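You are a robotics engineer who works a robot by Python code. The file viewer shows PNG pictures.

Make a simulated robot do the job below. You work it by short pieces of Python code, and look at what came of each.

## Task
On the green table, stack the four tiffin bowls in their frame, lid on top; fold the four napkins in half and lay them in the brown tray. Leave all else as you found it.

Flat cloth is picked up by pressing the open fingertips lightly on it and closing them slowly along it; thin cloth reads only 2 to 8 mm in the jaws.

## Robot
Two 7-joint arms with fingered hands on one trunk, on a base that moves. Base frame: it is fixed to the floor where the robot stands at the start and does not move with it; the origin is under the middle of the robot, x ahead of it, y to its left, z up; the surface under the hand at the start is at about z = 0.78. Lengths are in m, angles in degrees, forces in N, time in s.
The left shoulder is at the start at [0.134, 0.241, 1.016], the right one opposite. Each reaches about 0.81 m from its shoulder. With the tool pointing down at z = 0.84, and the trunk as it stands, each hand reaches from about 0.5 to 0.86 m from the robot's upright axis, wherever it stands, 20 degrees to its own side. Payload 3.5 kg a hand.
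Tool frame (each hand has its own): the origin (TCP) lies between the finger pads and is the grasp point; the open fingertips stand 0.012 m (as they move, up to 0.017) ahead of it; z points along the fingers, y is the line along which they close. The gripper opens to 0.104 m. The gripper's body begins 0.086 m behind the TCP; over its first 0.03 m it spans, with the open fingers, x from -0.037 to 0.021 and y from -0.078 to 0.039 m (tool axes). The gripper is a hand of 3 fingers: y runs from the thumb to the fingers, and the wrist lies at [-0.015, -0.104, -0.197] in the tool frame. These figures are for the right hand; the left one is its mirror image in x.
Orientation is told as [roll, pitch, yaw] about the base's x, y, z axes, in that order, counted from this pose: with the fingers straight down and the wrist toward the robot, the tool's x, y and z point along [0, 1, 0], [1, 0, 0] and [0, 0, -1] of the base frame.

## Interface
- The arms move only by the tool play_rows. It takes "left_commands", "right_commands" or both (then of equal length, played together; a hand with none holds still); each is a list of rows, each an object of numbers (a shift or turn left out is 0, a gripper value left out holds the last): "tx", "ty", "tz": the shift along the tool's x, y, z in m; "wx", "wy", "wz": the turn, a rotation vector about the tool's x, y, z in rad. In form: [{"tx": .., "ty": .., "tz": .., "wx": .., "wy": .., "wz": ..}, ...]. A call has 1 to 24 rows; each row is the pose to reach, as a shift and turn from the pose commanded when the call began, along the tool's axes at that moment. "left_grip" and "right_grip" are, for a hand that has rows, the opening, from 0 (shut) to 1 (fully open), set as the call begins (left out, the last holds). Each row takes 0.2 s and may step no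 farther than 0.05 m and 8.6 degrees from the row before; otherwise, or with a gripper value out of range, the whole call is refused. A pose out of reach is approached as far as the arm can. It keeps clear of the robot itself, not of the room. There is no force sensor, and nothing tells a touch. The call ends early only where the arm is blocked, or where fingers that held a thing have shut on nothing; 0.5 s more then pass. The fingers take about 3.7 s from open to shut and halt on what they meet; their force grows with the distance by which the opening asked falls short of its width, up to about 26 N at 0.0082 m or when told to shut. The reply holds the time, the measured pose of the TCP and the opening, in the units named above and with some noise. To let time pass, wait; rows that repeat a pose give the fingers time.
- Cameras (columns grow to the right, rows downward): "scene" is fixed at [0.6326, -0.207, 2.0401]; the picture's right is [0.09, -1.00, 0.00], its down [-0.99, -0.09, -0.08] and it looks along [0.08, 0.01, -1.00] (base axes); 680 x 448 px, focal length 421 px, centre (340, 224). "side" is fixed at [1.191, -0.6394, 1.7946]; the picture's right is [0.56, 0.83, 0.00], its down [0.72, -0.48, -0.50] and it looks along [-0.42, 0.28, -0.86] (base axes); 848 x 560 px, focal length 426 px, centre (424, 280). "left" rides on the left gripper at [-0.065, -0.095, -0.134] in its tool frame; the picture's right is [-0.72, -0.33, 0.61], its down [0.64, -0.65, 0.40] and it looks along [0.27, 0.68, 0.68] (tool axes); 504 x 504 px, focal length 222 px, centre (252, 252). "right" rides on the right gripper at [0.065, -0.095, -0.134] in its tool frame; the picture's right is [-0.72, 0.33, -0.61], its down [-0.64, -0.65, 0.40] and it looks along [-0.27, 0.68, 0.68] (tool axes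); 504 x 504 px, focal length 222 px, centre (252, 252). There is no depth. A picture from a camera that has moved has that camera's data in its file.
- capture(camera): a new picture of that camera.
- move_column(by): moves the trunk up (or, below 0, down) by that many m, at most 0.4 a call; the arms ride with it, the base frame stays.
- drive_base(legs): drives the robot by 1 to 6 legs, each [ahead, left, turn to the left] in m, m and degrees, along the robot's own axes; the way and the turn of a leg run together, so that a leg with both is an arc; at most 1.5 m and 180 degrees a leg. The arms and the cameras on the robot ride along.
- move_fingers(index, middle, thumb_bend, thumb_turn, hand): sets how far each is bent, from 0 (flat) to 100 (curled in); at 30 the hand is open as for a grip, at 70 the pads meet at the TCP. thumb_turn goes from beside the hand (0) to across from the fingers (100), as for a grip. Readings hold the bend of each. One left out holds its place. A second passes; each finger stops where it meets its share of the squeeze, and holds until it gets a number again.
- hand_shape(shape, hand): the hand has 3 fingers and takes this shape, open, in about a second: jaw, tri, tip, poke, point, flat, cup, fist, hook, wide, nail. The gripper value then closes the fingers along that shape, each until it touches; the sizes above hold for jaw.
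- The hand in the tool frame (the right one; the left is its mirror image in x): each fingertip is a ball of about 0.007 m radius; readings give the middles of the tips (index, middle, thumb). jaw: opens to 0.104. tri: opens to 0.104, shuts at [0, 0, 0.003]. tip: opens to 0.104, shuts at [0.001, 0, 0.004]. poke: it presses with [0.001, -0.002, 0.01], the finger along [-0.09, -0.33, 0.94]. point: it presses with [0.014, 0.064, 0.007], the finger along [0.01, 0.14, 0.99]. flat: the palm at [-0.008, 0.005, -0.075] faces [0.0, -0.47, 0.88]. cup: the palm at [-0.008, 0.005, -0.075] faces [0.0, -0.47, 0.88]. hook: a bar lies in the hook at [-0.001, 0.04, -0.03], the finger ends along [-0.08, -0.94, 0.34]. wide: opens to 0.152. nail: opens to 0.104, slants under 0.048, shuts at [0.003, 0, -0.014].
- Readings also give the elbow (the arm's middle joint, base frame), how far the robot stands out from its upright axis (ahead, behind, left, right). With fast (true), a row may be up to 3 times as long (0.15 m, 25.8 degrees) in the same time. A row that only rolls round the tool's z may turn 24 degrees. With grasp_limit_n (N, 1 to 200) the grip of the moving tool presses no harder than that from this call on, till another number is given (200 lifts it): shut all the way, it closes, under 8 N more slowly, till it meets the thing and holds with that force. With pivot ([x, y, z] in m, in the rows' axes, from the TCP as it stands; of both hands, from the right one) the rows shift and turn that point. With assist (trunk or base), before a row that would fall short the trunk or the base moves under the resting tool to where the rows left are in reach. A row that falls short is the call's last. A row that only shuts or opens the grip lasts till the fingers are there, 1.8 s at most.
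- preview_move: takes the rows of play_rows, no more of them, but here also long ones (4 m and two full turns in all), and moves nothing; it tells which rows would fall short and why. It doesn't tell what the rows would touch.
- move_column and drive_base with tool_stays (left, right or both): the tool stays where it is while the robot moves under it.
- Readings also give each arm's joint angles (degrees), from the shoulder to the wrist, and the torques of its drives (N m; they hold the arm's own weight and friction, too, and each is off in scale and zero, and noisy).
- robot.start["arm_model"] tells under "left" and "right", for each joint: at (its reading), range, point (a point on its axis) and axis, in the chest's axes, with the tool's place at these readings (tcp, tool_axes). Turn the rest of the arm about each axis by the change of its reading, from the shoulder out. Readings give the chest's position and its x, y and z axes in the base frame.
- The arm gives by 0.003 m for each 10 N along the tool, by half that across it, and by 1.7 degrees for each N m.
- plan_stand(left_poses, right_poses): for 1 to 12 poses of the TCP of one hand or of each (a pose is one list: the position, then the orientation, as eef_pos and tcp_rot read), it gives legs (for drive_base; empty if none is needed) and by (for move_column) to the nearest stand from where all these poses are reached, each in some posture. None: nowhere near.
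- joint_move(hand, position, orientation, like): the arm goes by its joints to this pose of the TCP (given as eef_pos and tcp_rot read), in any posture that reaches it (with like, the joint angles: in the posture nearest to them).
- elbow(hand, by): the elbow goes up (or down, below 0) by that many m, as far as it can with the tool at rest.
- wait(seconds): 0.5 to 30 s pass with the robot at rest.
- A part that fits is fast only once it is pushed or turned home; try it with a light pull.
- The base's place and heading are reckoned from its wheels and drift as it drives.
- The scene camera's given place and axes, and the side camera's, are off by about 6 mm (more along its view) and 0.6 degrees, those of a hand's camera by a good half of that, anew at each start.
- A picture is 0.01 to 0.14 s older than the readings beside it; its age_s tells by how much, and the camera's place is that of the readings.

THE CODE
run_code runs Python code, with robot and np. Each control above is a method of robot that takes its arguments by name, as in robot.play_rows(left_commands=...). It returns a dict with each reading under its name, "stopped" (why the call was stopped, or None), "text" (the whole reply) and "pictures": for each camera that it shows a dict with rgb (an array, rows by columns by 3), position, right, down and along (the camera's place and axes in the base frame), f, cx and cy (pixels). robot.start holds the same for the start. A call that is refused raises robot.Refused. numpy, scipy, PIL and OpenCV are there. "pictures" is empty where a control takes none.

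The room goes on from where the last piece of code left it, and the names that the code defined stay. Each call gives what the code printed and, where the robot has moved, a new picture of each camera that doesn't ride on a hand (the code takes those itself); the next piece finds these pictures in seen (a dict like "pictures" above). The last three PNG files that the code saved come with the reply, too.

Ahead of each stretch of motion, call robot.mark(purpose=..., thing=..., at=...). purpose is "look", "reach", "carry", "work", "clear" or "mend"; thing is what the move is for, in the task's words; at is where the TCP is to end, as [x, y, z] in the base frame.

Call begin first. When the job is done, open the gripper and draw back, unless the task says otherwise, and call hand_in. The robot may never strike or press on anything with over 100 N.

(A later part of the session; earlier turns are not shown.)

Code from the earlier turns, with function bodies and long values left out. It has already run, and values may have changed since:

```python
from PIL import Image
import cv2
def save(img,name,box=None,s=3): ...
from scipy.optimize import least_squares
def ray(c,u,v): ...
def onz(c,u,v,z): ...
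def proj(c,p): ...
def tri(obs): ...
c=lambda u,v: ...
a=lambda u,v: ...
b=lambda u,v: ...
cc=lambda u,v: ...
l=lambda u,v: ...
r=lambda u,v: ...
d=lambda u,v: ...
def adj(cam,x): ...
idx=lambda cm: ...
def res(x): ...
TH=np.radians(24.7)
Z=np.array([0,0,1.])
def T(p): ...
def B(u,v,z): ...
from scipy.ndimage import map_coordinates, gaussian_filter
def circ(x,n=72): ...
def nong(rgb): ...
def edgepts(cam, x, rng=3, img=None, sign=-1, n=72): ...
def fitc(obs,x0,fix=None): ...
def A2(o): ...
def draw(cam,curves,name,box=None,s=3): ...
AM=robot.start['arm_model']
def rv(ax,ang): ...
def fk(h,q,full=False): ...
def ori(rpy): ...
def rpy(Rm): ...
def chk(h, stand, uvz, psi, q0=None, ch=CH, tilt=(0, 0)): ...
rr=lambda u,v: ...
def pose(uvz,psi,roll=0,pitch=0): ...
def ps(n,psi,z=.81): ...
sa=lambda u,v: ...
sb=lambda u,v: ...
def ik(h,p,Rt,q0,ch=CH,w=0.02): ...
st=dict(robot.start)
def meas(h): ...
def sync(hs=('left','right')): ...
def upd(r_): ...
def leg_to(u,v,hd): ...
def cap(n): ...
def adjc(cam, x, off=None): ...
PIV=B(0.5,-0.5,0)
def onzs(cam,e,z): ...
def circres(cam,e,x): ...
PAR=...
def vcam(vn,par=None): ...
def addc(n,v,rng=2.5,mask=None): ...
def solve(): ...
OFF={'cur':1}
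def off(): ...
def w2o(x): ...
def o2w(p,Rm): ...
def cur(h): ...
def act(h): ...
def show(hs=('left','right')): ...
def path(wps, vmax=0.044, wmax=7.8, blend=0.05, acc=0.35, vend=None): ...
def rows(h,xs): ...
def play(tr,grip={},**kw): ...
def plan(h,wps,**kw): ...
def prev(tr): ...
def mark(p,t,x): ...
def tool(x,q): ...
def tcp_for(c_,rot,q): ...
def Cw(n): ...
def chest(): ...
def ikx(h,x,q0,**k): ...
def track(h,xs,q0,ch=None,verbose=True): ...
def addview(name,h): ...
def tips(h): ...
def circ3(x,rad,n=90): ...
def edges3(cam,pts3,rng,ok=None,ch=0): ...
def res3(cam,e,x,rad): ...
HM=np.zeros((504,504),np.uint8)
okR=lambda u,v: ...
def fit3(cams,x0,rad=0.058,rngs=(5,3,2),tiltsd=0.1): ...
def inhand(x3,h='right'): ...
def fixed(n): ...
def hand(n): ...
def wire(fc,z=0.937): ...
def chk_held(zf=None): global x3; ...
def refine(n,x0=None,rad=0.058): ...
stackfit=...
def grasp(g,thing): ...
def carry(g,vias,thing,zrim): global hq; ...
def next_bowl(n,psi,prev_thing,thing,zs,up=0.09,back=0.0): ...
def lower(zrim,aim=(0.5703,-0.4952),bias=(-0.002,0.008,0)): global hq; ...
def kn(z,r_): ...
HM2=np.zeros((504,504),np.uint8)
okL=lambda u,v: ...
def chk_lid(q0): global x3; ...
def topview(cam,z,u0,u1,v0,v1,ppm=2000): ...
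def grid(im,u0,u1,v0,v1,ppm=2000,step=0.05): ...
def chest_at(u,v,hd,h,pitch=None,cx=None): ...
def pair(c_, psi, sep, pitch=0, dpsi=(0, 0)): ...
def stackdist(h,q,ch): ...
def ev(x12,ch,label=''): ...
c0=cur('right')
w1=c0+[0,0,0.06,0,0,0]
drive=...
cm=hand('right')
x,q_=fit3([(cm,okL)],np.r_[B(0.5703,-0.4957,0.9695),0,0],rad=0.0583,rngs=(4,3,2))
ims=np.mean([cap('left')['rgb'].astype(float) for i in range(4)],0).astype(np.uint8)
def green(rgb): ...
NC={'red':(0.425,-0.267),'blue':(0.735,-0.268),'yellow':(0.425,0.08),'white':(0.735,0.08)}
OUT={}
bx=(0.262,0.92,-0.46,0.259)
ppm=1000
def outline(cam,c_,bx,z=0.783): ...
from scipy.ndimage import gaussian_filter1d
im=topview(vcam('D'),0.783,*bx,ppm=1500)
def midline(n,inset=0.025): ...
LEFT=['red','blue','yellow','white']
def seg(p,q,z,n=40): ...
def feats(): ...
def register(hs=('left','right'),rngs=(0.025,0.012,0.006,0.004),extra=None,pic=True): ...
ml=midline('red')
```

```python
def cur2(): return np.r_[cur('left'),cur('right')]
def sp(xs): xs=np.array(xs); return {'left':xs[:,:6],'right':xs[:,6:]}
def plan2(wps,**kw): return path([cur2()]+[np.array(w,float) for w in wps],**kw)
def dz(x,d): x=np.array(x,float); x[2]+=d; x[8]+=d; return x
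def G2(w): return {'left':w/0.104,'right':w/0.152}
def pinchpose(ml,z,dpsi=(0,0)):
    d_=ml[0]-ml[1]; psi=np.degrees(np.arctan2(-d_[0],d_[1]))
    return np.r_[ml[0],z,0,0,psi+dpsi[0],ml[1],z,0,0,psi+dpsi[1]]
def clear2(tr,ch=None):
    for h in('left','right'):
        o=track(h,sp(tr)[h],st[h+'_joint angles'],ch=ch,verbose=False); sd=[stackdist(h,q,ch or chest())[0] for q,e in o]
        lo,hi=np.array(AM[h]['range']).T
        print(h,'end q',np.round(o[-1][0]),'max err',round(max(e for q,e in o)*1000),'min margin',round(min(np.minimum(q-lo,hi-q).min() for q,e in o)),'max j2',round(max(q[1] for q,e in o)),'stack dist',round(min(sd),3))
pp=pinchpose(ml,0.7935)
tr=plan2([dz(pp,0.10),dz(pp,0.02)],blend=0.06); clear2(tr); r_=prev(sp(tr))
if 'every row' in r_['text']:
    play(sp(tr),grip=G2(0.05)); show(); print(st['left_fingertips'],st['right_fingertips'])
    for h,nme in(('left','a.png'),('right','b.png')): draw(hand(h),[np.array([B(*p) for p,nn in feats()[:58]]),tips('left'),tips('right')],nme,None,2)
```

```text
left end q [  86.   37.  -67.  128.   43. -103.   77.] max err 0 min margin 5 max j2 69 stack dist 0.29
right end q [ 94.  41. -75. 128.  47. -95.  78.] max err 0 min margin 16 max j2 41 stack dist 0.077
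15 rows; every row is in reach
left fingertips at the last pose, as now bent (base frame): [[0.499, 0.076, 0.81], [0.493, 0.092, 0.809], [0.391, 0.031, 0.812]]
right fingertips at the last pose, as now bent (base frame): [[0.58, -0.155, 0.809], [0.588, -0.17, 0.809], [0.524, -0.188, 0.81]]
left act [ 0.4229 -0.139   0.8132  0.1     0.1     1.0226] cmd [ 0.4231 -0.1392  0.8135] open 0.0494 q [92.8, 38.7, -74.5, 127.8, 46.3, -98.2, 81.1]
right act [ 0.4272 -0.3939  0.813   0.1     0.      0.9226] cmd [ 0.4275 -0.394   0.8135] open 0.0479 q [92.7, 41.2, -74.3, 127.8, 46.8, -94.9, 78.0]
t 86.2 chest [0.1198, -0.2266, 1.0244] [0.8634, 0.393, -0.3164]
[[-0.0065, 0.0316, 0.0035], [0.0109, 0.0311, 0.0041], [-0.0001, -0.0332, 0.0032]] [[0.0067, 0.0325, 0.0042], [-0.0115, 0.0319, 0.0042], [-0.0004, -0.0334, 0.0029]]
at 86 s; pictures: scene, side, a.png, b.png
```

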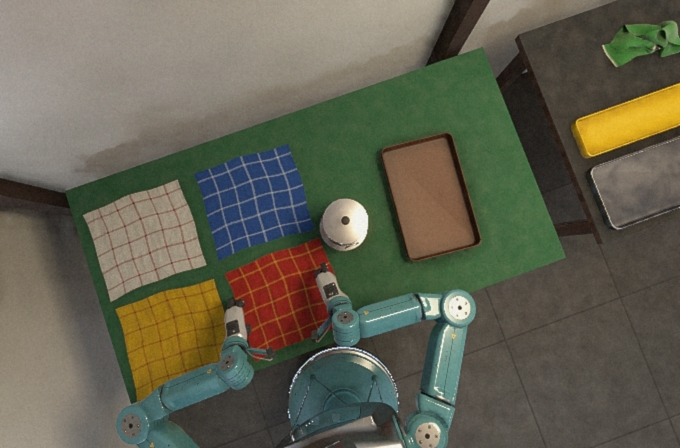

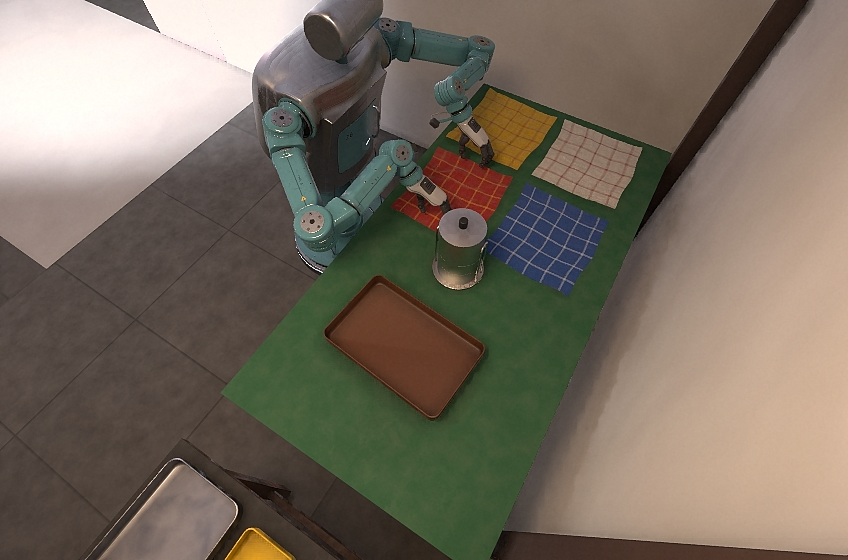

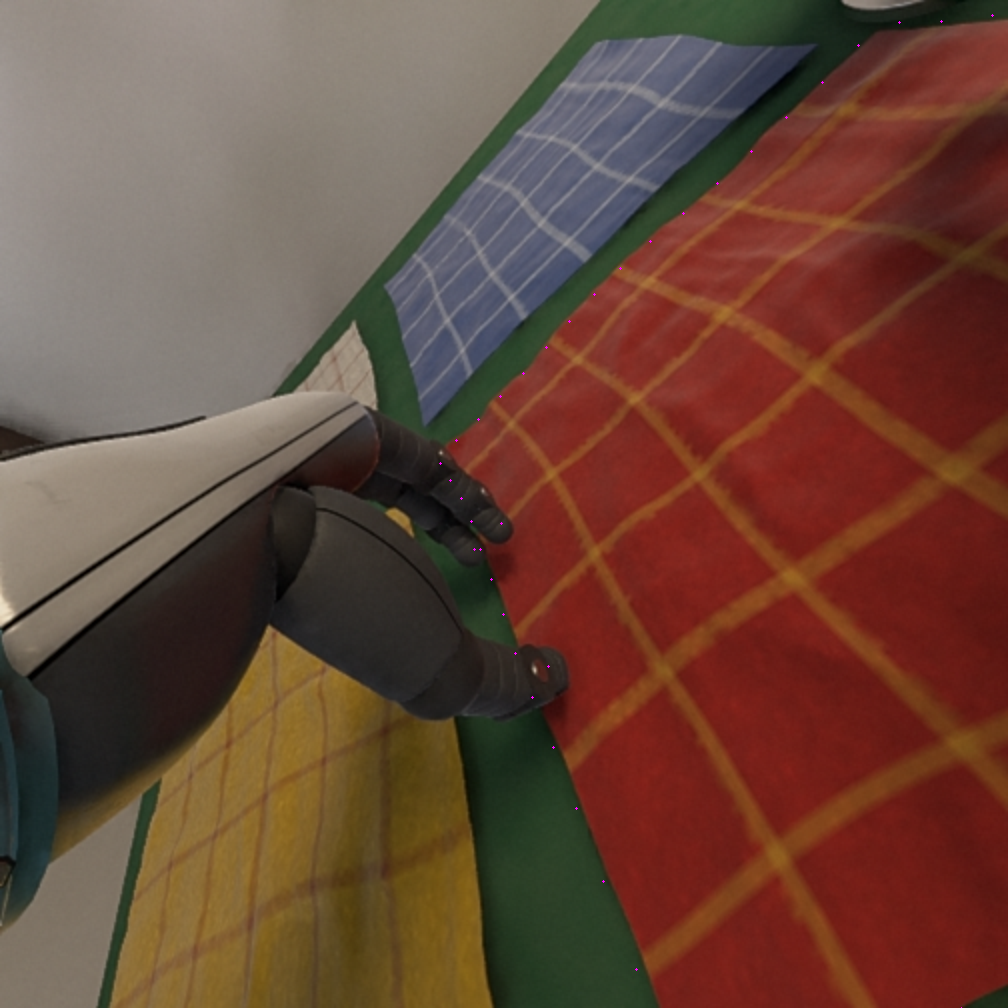

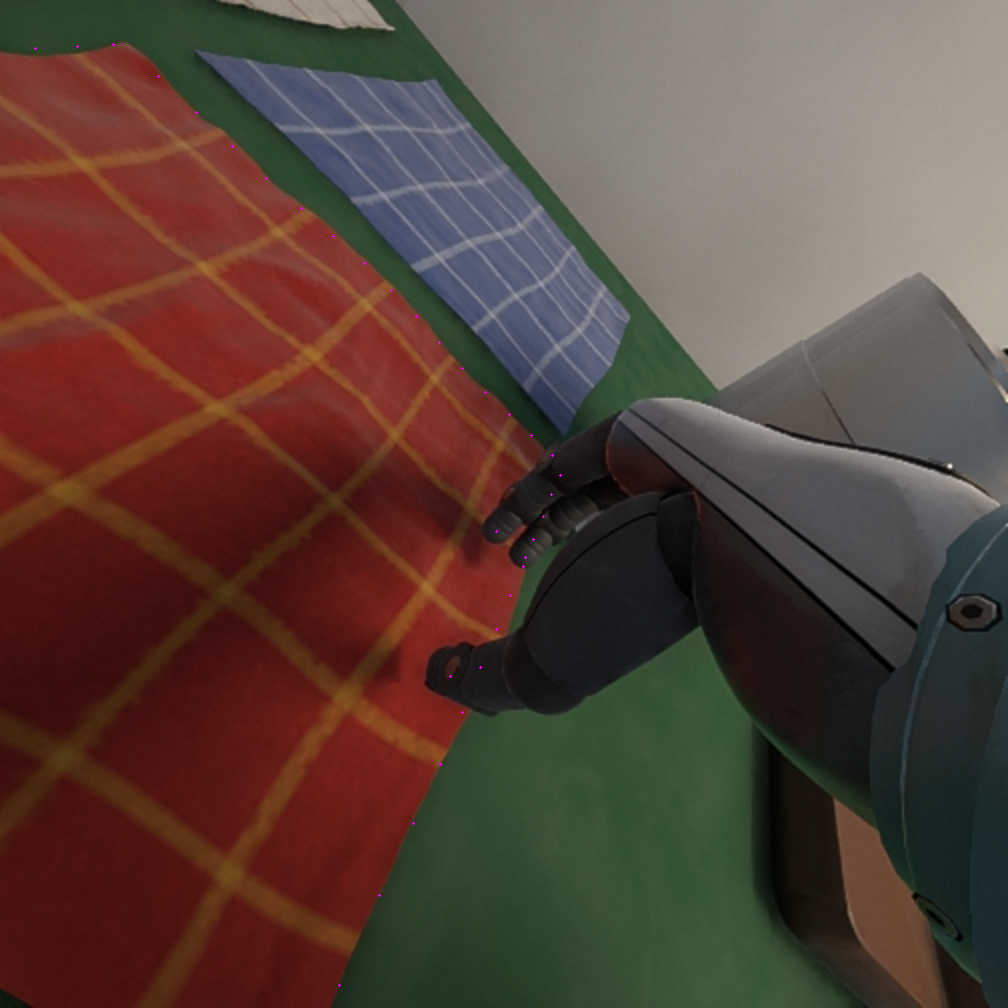

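```python
ml[0,1]-=0.004
pp=pinchpose(ml,0.792)
tq0={h:np.array(st[h+'_joint torques']) for h in('left','right')}
play(sp(plan2([pp],vmax=0.008,vend=0.15))); show()
for h in('left','right'): print(h,np.array(st[h+'_joint torques'])-tq0[h],st[h+'_fingertips'])
def pics2(box=(130,190,380,450),s=3):
    l_=Image.fromarray(cap('left')['rgb']).crop((504-box[2],box[1],504-box[0],box[3])); r_=Image.fromarray(cap('right')['rgb']).crop(box)
    save(np.hstack([np.array(l_),np.array(r_)]),'a.png',None,s)
pics2()
```

```text
left act [ 0.4233 -0.1436  0.7926  0.1     0.      1.0226] cmd [ 0.4231 -0.1432  0.792 ] open 0.0498 q [91.3, 38.2, -77.4, 127.2, 43.1, -96.3, 82.4]
right act [ 0.4273 -0.3938  0.7924  0.1    -0.1     1.0226] cmd [ 0.4275 -0.394   0.792 ] open 0.0479 q [90.2, 41.4, -75.9, 127.5, 43.4, -93.2, 78.4]
t 88.5 chest [0.1198, -0.2266, 1.0242] [0.8634, 0.393, -0.3165]
left [-1.62  0.62 -0.84  0.12  0.15  0.11  0.04] [[-0.0065, 0.0316, 0.0035], [0.0109, 0.0311, 0.0041], [-0.0001, -0.0332, 0.0032]]
right [-0.6   0.09 -0.67  0.43  0.11 -0.03  0.01] [[0.0067, 0.0325, 0.0042], [-0.0115, 0.0319, 0.0042], [-0.0004, -0.0334, 0.0029]]
at 89 s; pictures: scene, side, a.png
```

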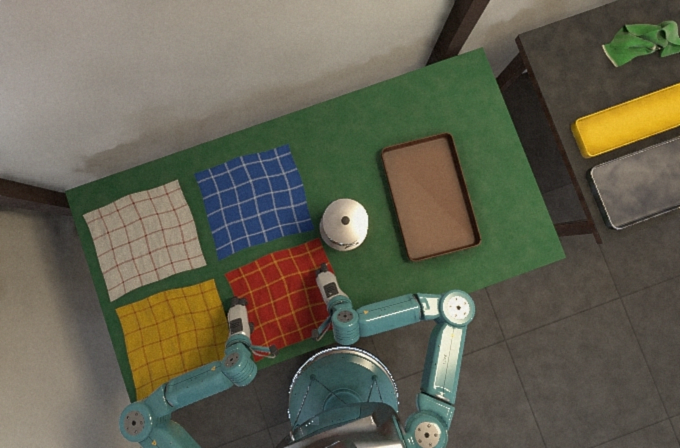

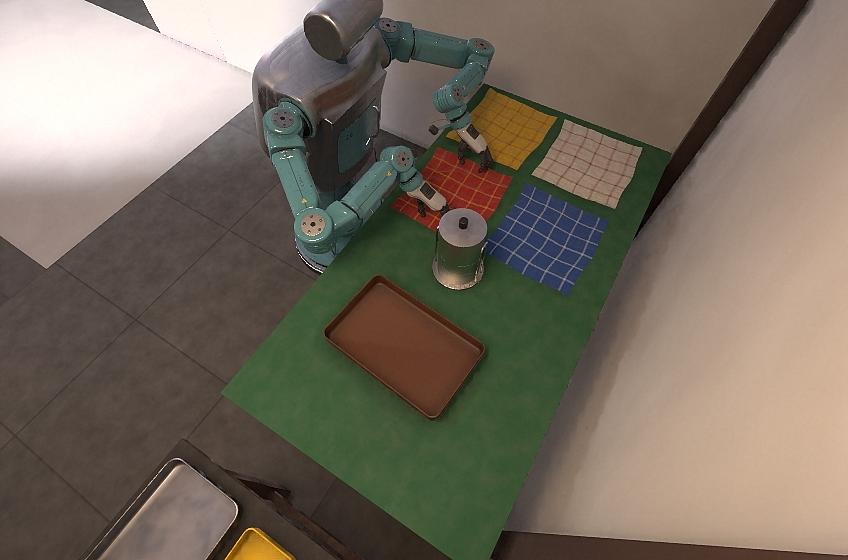

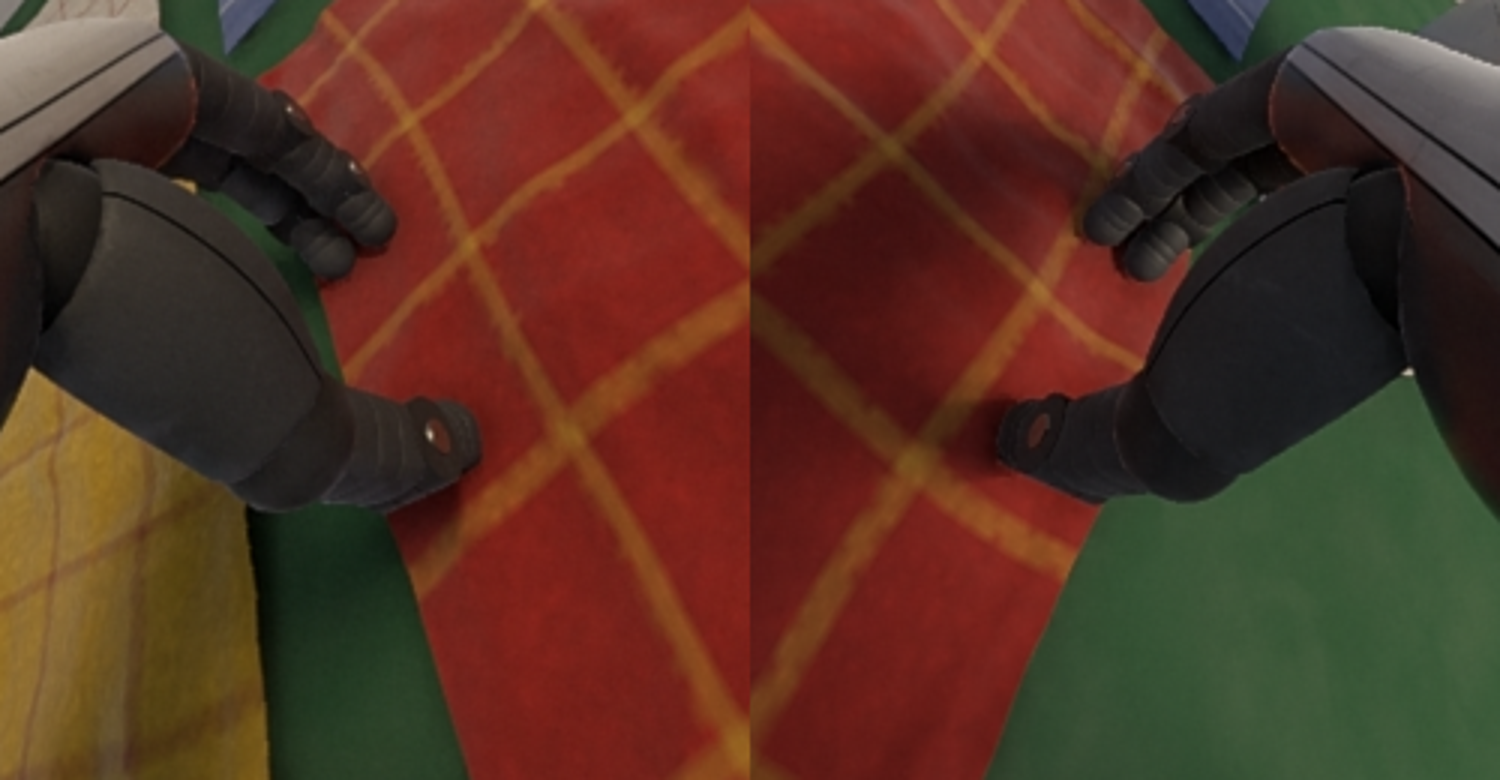

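```python
mark('work','red napkin',pp[6:9])
pp=pinchpose(ml,0.791)
play(sp([pp]))
r_=play(sp([pp]*10),grip={'left':0,'right':0},grasp_limit_n=20); show()
for h in('left','right'): print(h,st[h+'_bend'],st[h+'_fingertips'])
pics2(); save(cap('side')['rgb'],'b.png',(370,120,530,260),6)
```

```text
STOPPED: stopped in row 3 (right hand): the held thing left the tool; the commanded pose is now the measured one
time_s: 92.3
left_eef_pos: [0.4456, 0.0528, 0.7914]
left_tcp_rot: [0.1, 0.1, 25.5]
left_opening: 0.0049
left_shape: jaw
left_bend: [68.0, 72.0, 68.0, 100.0]
left_fingertips: [[-0.0065, 0.0121, 0.0034], [0.0118, -0.0011, 0.0022], [-0.0015, -0.0012, -0.0013]]
left_joint angles: [91.1, 38.3, -77.4, 127.2, 43.0, -96.2, 82.4]
left_joint torques: [11.56, -0.38, 5.37, 0.87, -0.48, -0.17, 0.1]
left_elbow: [0.192, 0.2519, 0.948]
right_eef_pos: [0.5543, -0.1735, 0.7935]
right_tcp_rot: [0.1, -0.1, 25.5]
right_opening: 0.0
right_shape: wide
right_bend: [70.0, 71.0, 70.0, 100.0]
right_fingertips: [[0.0058,
left act [ 0.4229 -0.143   0.7914  0.1     0.1     1.0226] cmd [ 0.4229 -0.143   0.7914] open 0.0049 q [91.1, 38.3, -77.4, 127.2, 43.0, -96.2, 82.4]
right act [ 0.4281 -0.394   0.7935  0.1    -0.1     1.0226] cmd [ 0.4281 -0.394   0.7935] open 0.0 q [90.2, 41.4, -75.8, 127.5, 43.5, -93.2, 78.3]
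t 92.3 chest [0.1198, -0.2266, 1.0242] [0.8634, 0.393, -0.3164]
left [68.0, 72.0, 68.0, 100.0] [[-0.0065, 0.0121, 0.0034], [0.0118, -0.0011, 0.0022], [-0.0015, -0.0012, -0.0013]]
right [70.0, 71.0, 70.0, 100.0] [[0.0058, 0.0024, 0.0036], [-0.0111, 0.0026, 0.0046], [-0.0005, -0.0071, 0.0038]]
at 95 s; pictures: scene, side, a.png, b.png
```

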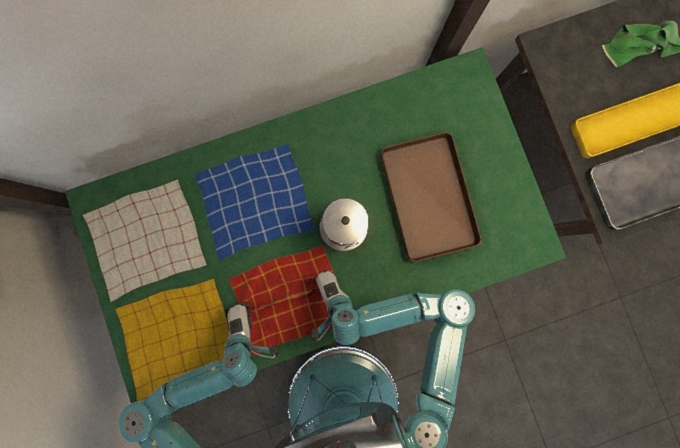

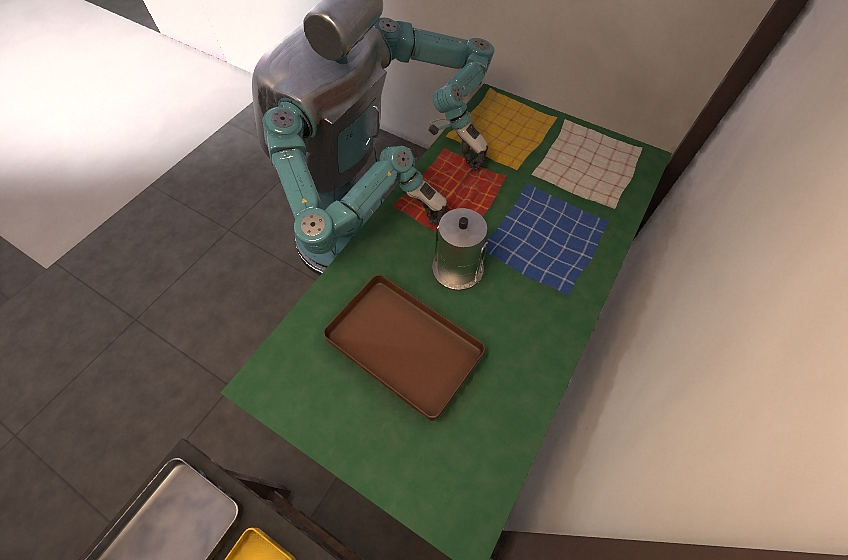

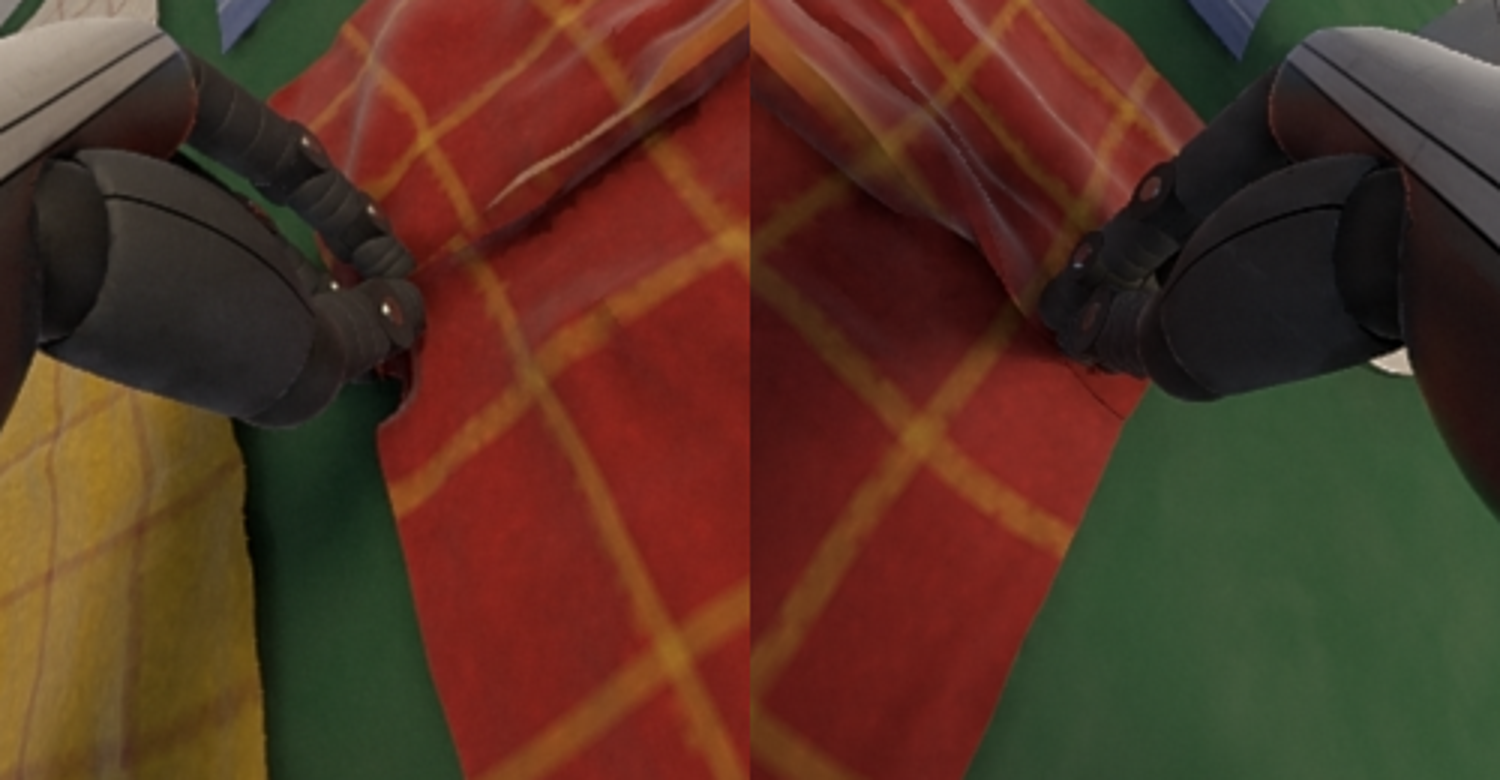

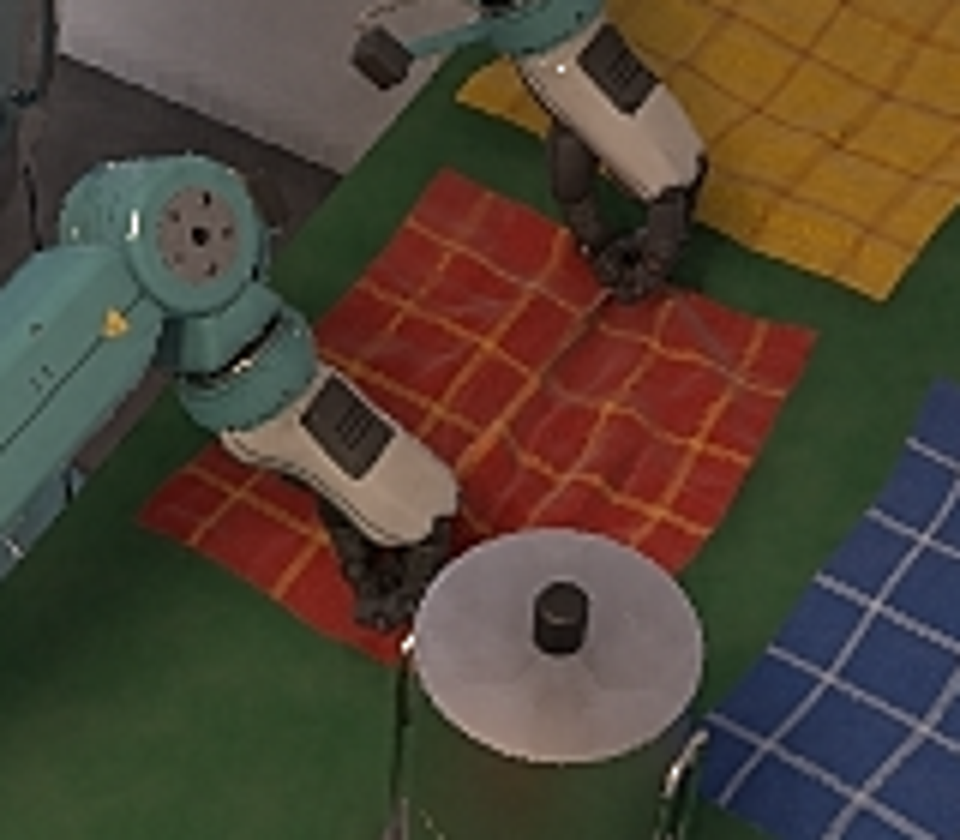

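```python
pics2((180,240,300,350),6)
bx=(0.25,0.62,-0.46,-0.06)
def ortho(bx,z=0.783,name='b.png',ppm=1700,cams=('scene','side')):
    ims=[]
    for k in cams:
        cm=fixed(k) if k in('scene','side') else hand(k)
        if k in('scene','side'): cm['rgb']=np.mean([cm['rgb']]+[cap(k)['rgb'] for i in range(2)],0).astype(np.uint8)
        ims.append(grid(topview(cm,z,*bx,ppm=ppm),*bx,ppm=ppm))
    Image.fromarray(np.hstack(ims)).save(name)
ortho(bx); ortho(bx,name='c.png',cams=('left','right'))
```

```text
at 98 s; pictures: a.png, b.png, c.png
```

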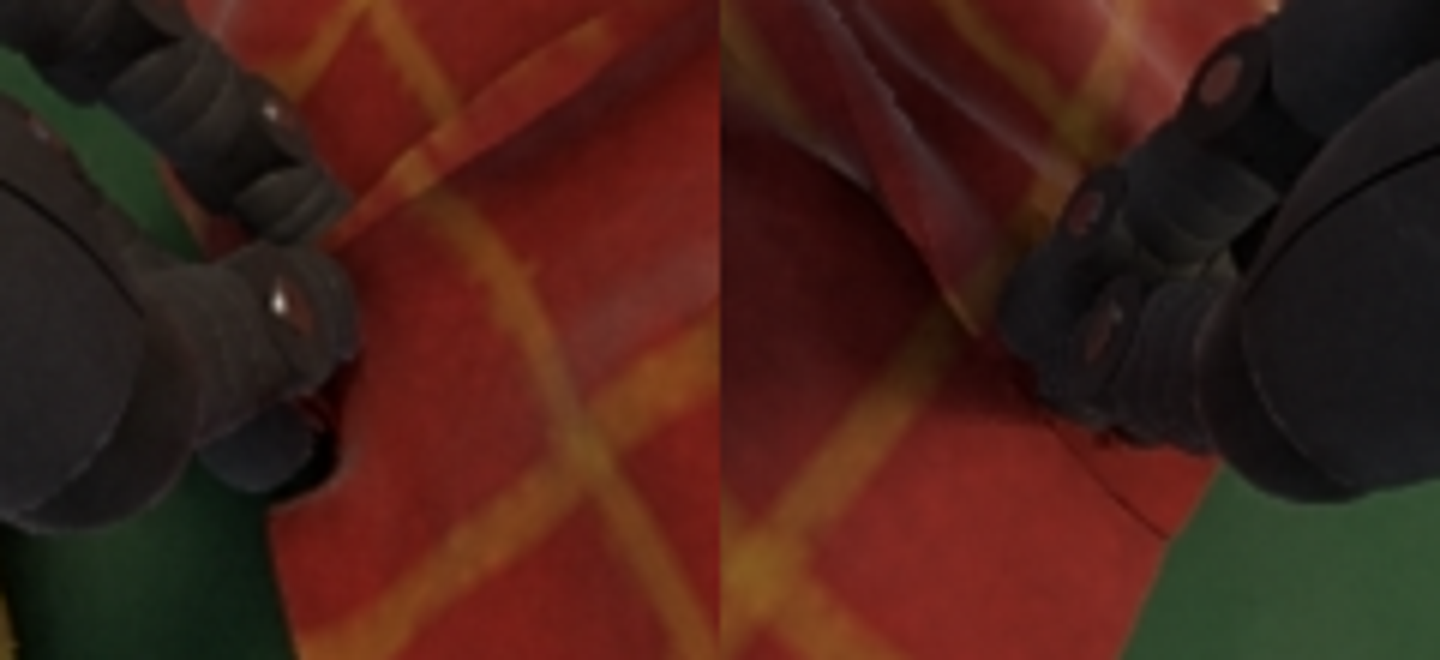

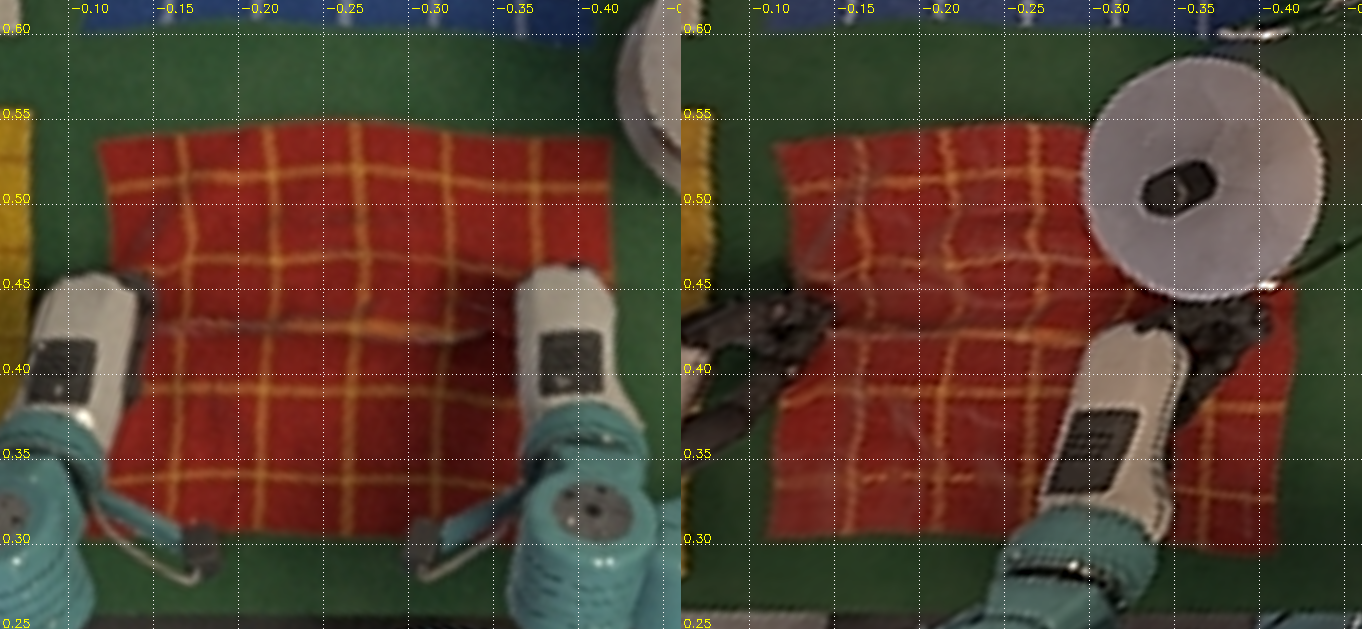

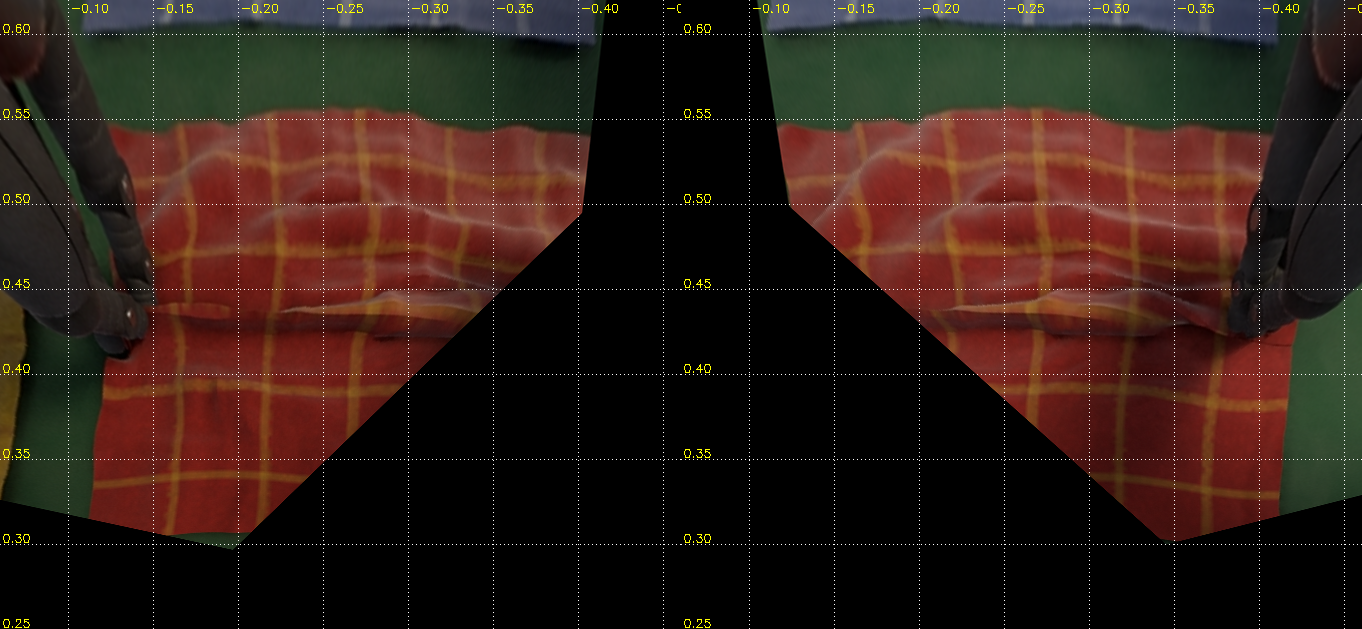

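```python
c0=cur2(); up=dz(c0,0); up[2]=up[8]=0.83
play(sp(plan2([up],vmax=0.012))); show()
for h in('left','right'): print(h,st[h+'_bend'],st[h+'_fingertips'])
pics2(); save(cap('side')['rgb'],'b.png',(370,120,530,260),6)
```

```text
left act [ 0.4228 -0.1427  0.8292  0.1     0.1     0.9226] cmd [ 0.4229 -0.143   0.83  ] open 0.0 q [94.8, 37.6, -73.3, 127.6, 48.8, -99.9, 81.1]
right act [ 0.4274 -0.3941  0.8285  0.1     0.      1.0226] cmd [ 0.4281 -0.394   0.83  ] open 0.0 q [93.8, 40.8, -72.0, 127.8, 49.1, -96.8, 77.2]
t 99.6 chest [0.12, -0.2266, 1.0241] [0.8633, 0.393, -0.3167]
left [65.0, 74.0, 75.0, 100.0] [[-0.0071, 0.013, 0.0047], [0.011, -0.0082, 0.0], [-0.0018, 0.0037, -0.0015]]
right [69.0, 71.0, 70.0, 100.0] [[0.0058, 0.0037, 0.0055], [-0.0115, 0.0028, 0.0039], [-0.0016, -0.0051, 0.0037]]
at 101 s; pictures: scene, side, a.png, b.png
```

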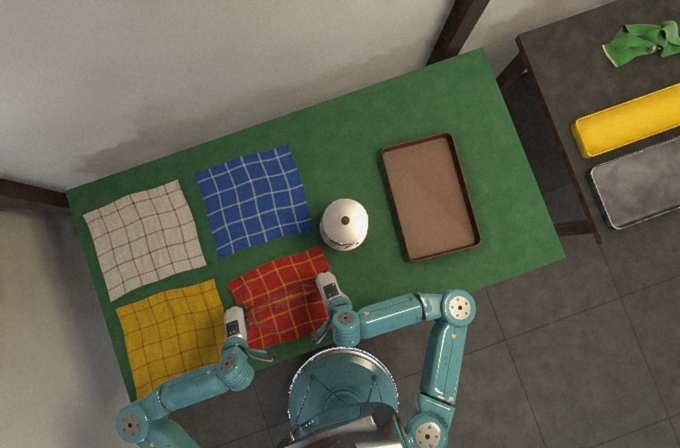

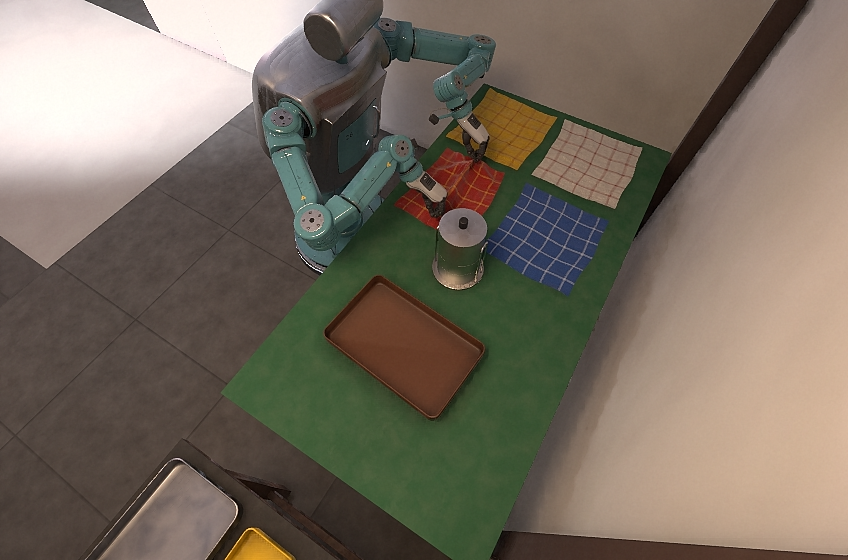

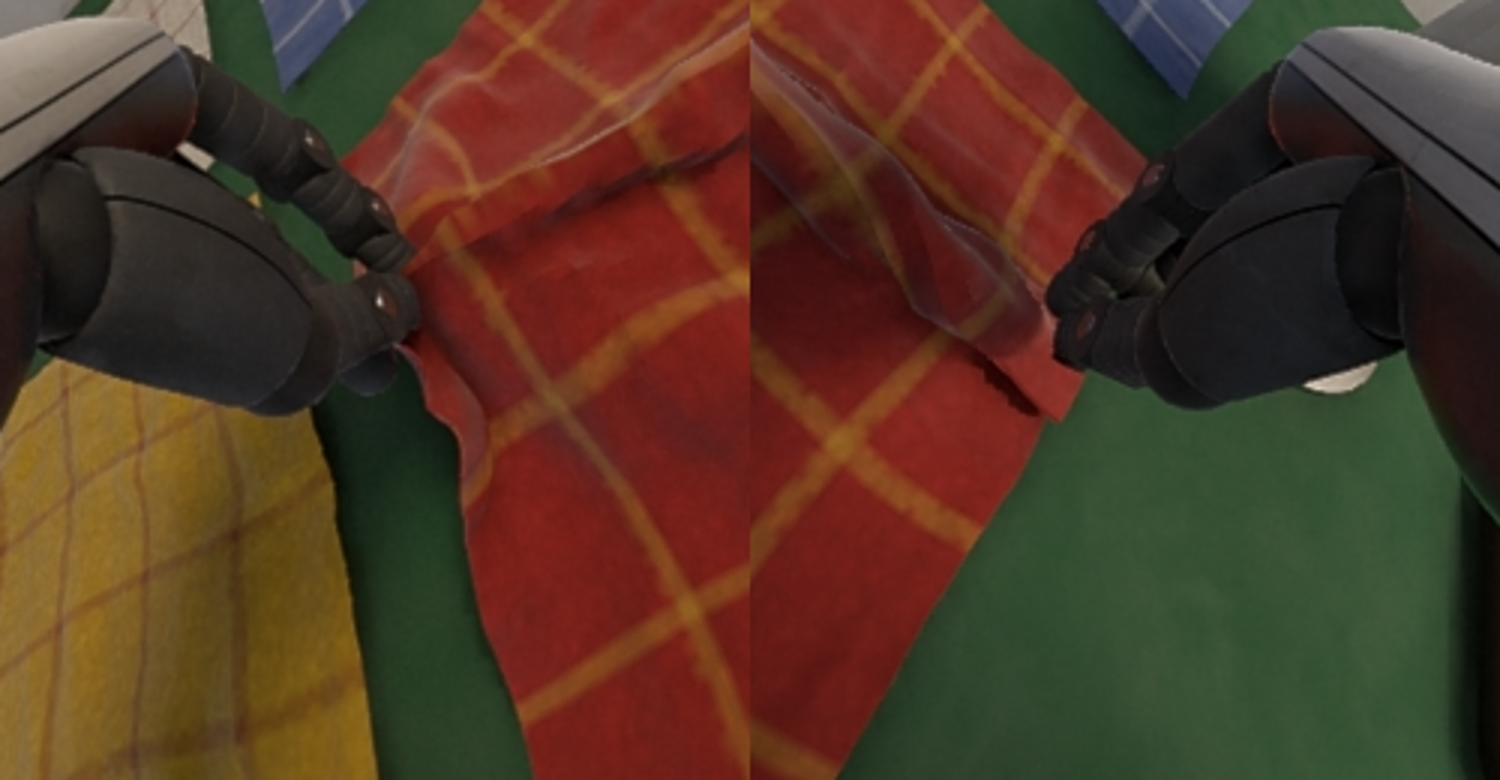

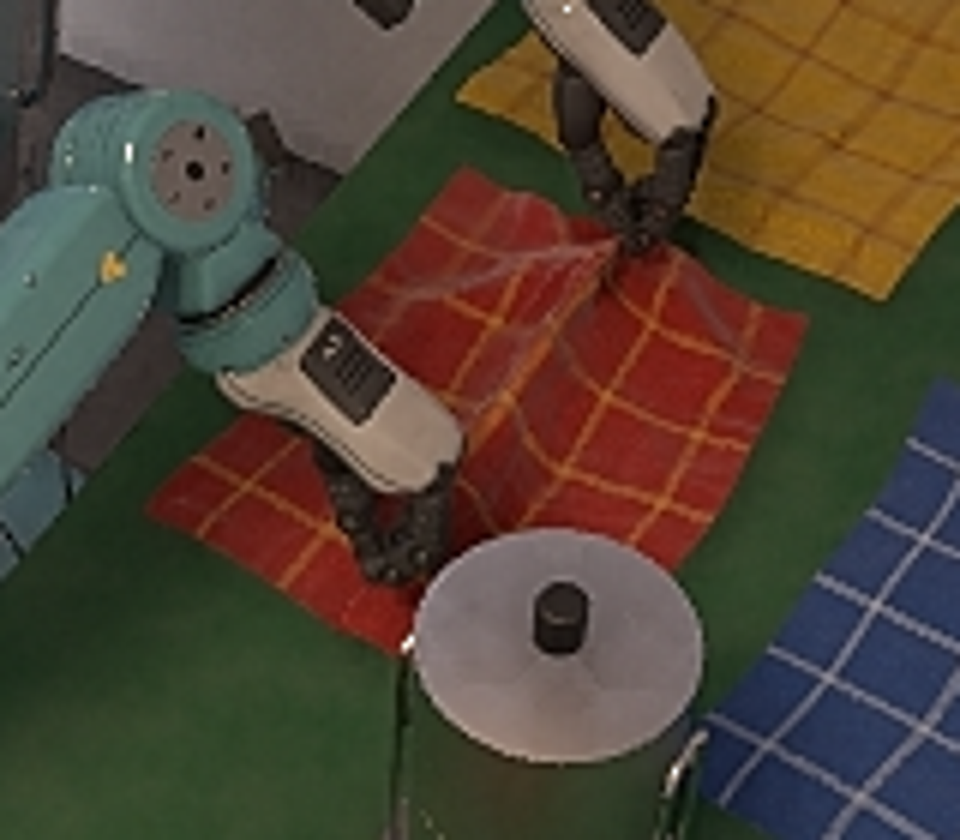

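```python
ortho(bx); ortho((0.3,0.56,-0.46,-0.26),name='c.png',cams=('right',),ppm=3500)
```

```text
at 101 s; pictures: b.png, c.png
```

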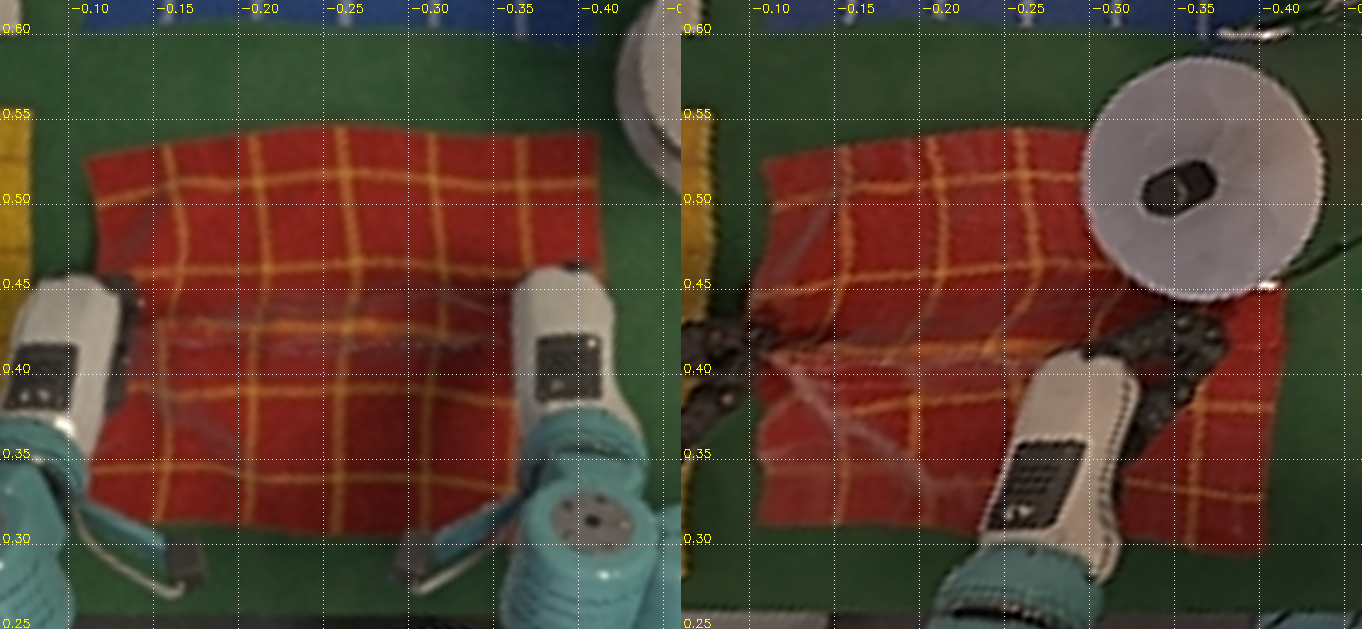

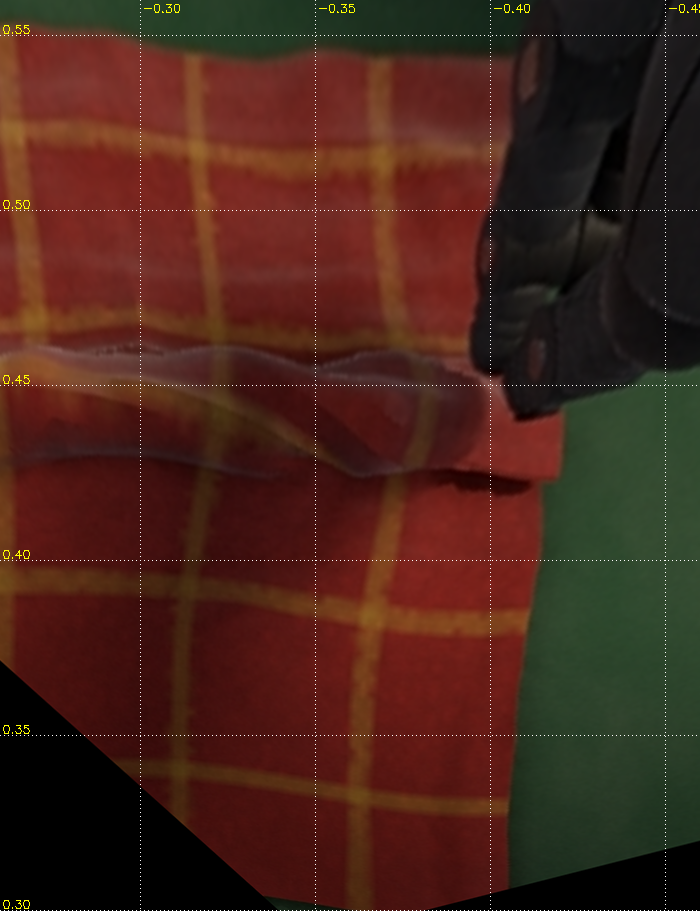

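```python
gr=np.array([0.419,-0.388,0.7902,0,-1.5,1.0])
mark('mend','red napkin',gr)
c0=cur('right'); a1=gr+[0,0,0.018,0,0,0]
tr=[c0+(a1-c0)*t for t in np.linspace(0,1,9)[1:]]+[a1+(gr-a1)*t for t in(0.25,0.5,0.75,0.92,1)]
play({'right':tr},grip={'right':0.052/0.152}); show(['right']); print(st['right_fingertips'],st['right_joint torques'])
pics2()
```

```text
right act [ 0.4189 -0.3874  0.7927  0.2    -1.5     1.0226] cmd [ 0.419  -0.388   0.7902] open 0.0528 q [88.9, 40.5, -75.7, 129.8, 40.9, -95.2, 80.1]
t 103.7 chest [0.1194, -0.2267, 1.0244] [0.8636, 0.393, -0.3159]
[[0.0063, 0.0327, 0.0047], [-0.0107, 0.0338, 0.0036], [-0.0005, -0.0354, 0.0033]] [5.77, 0.18, 4.06, 0.65, -0.02, 0.03, -0.03]
at 104 s; pictures: scene, side, a.png
```

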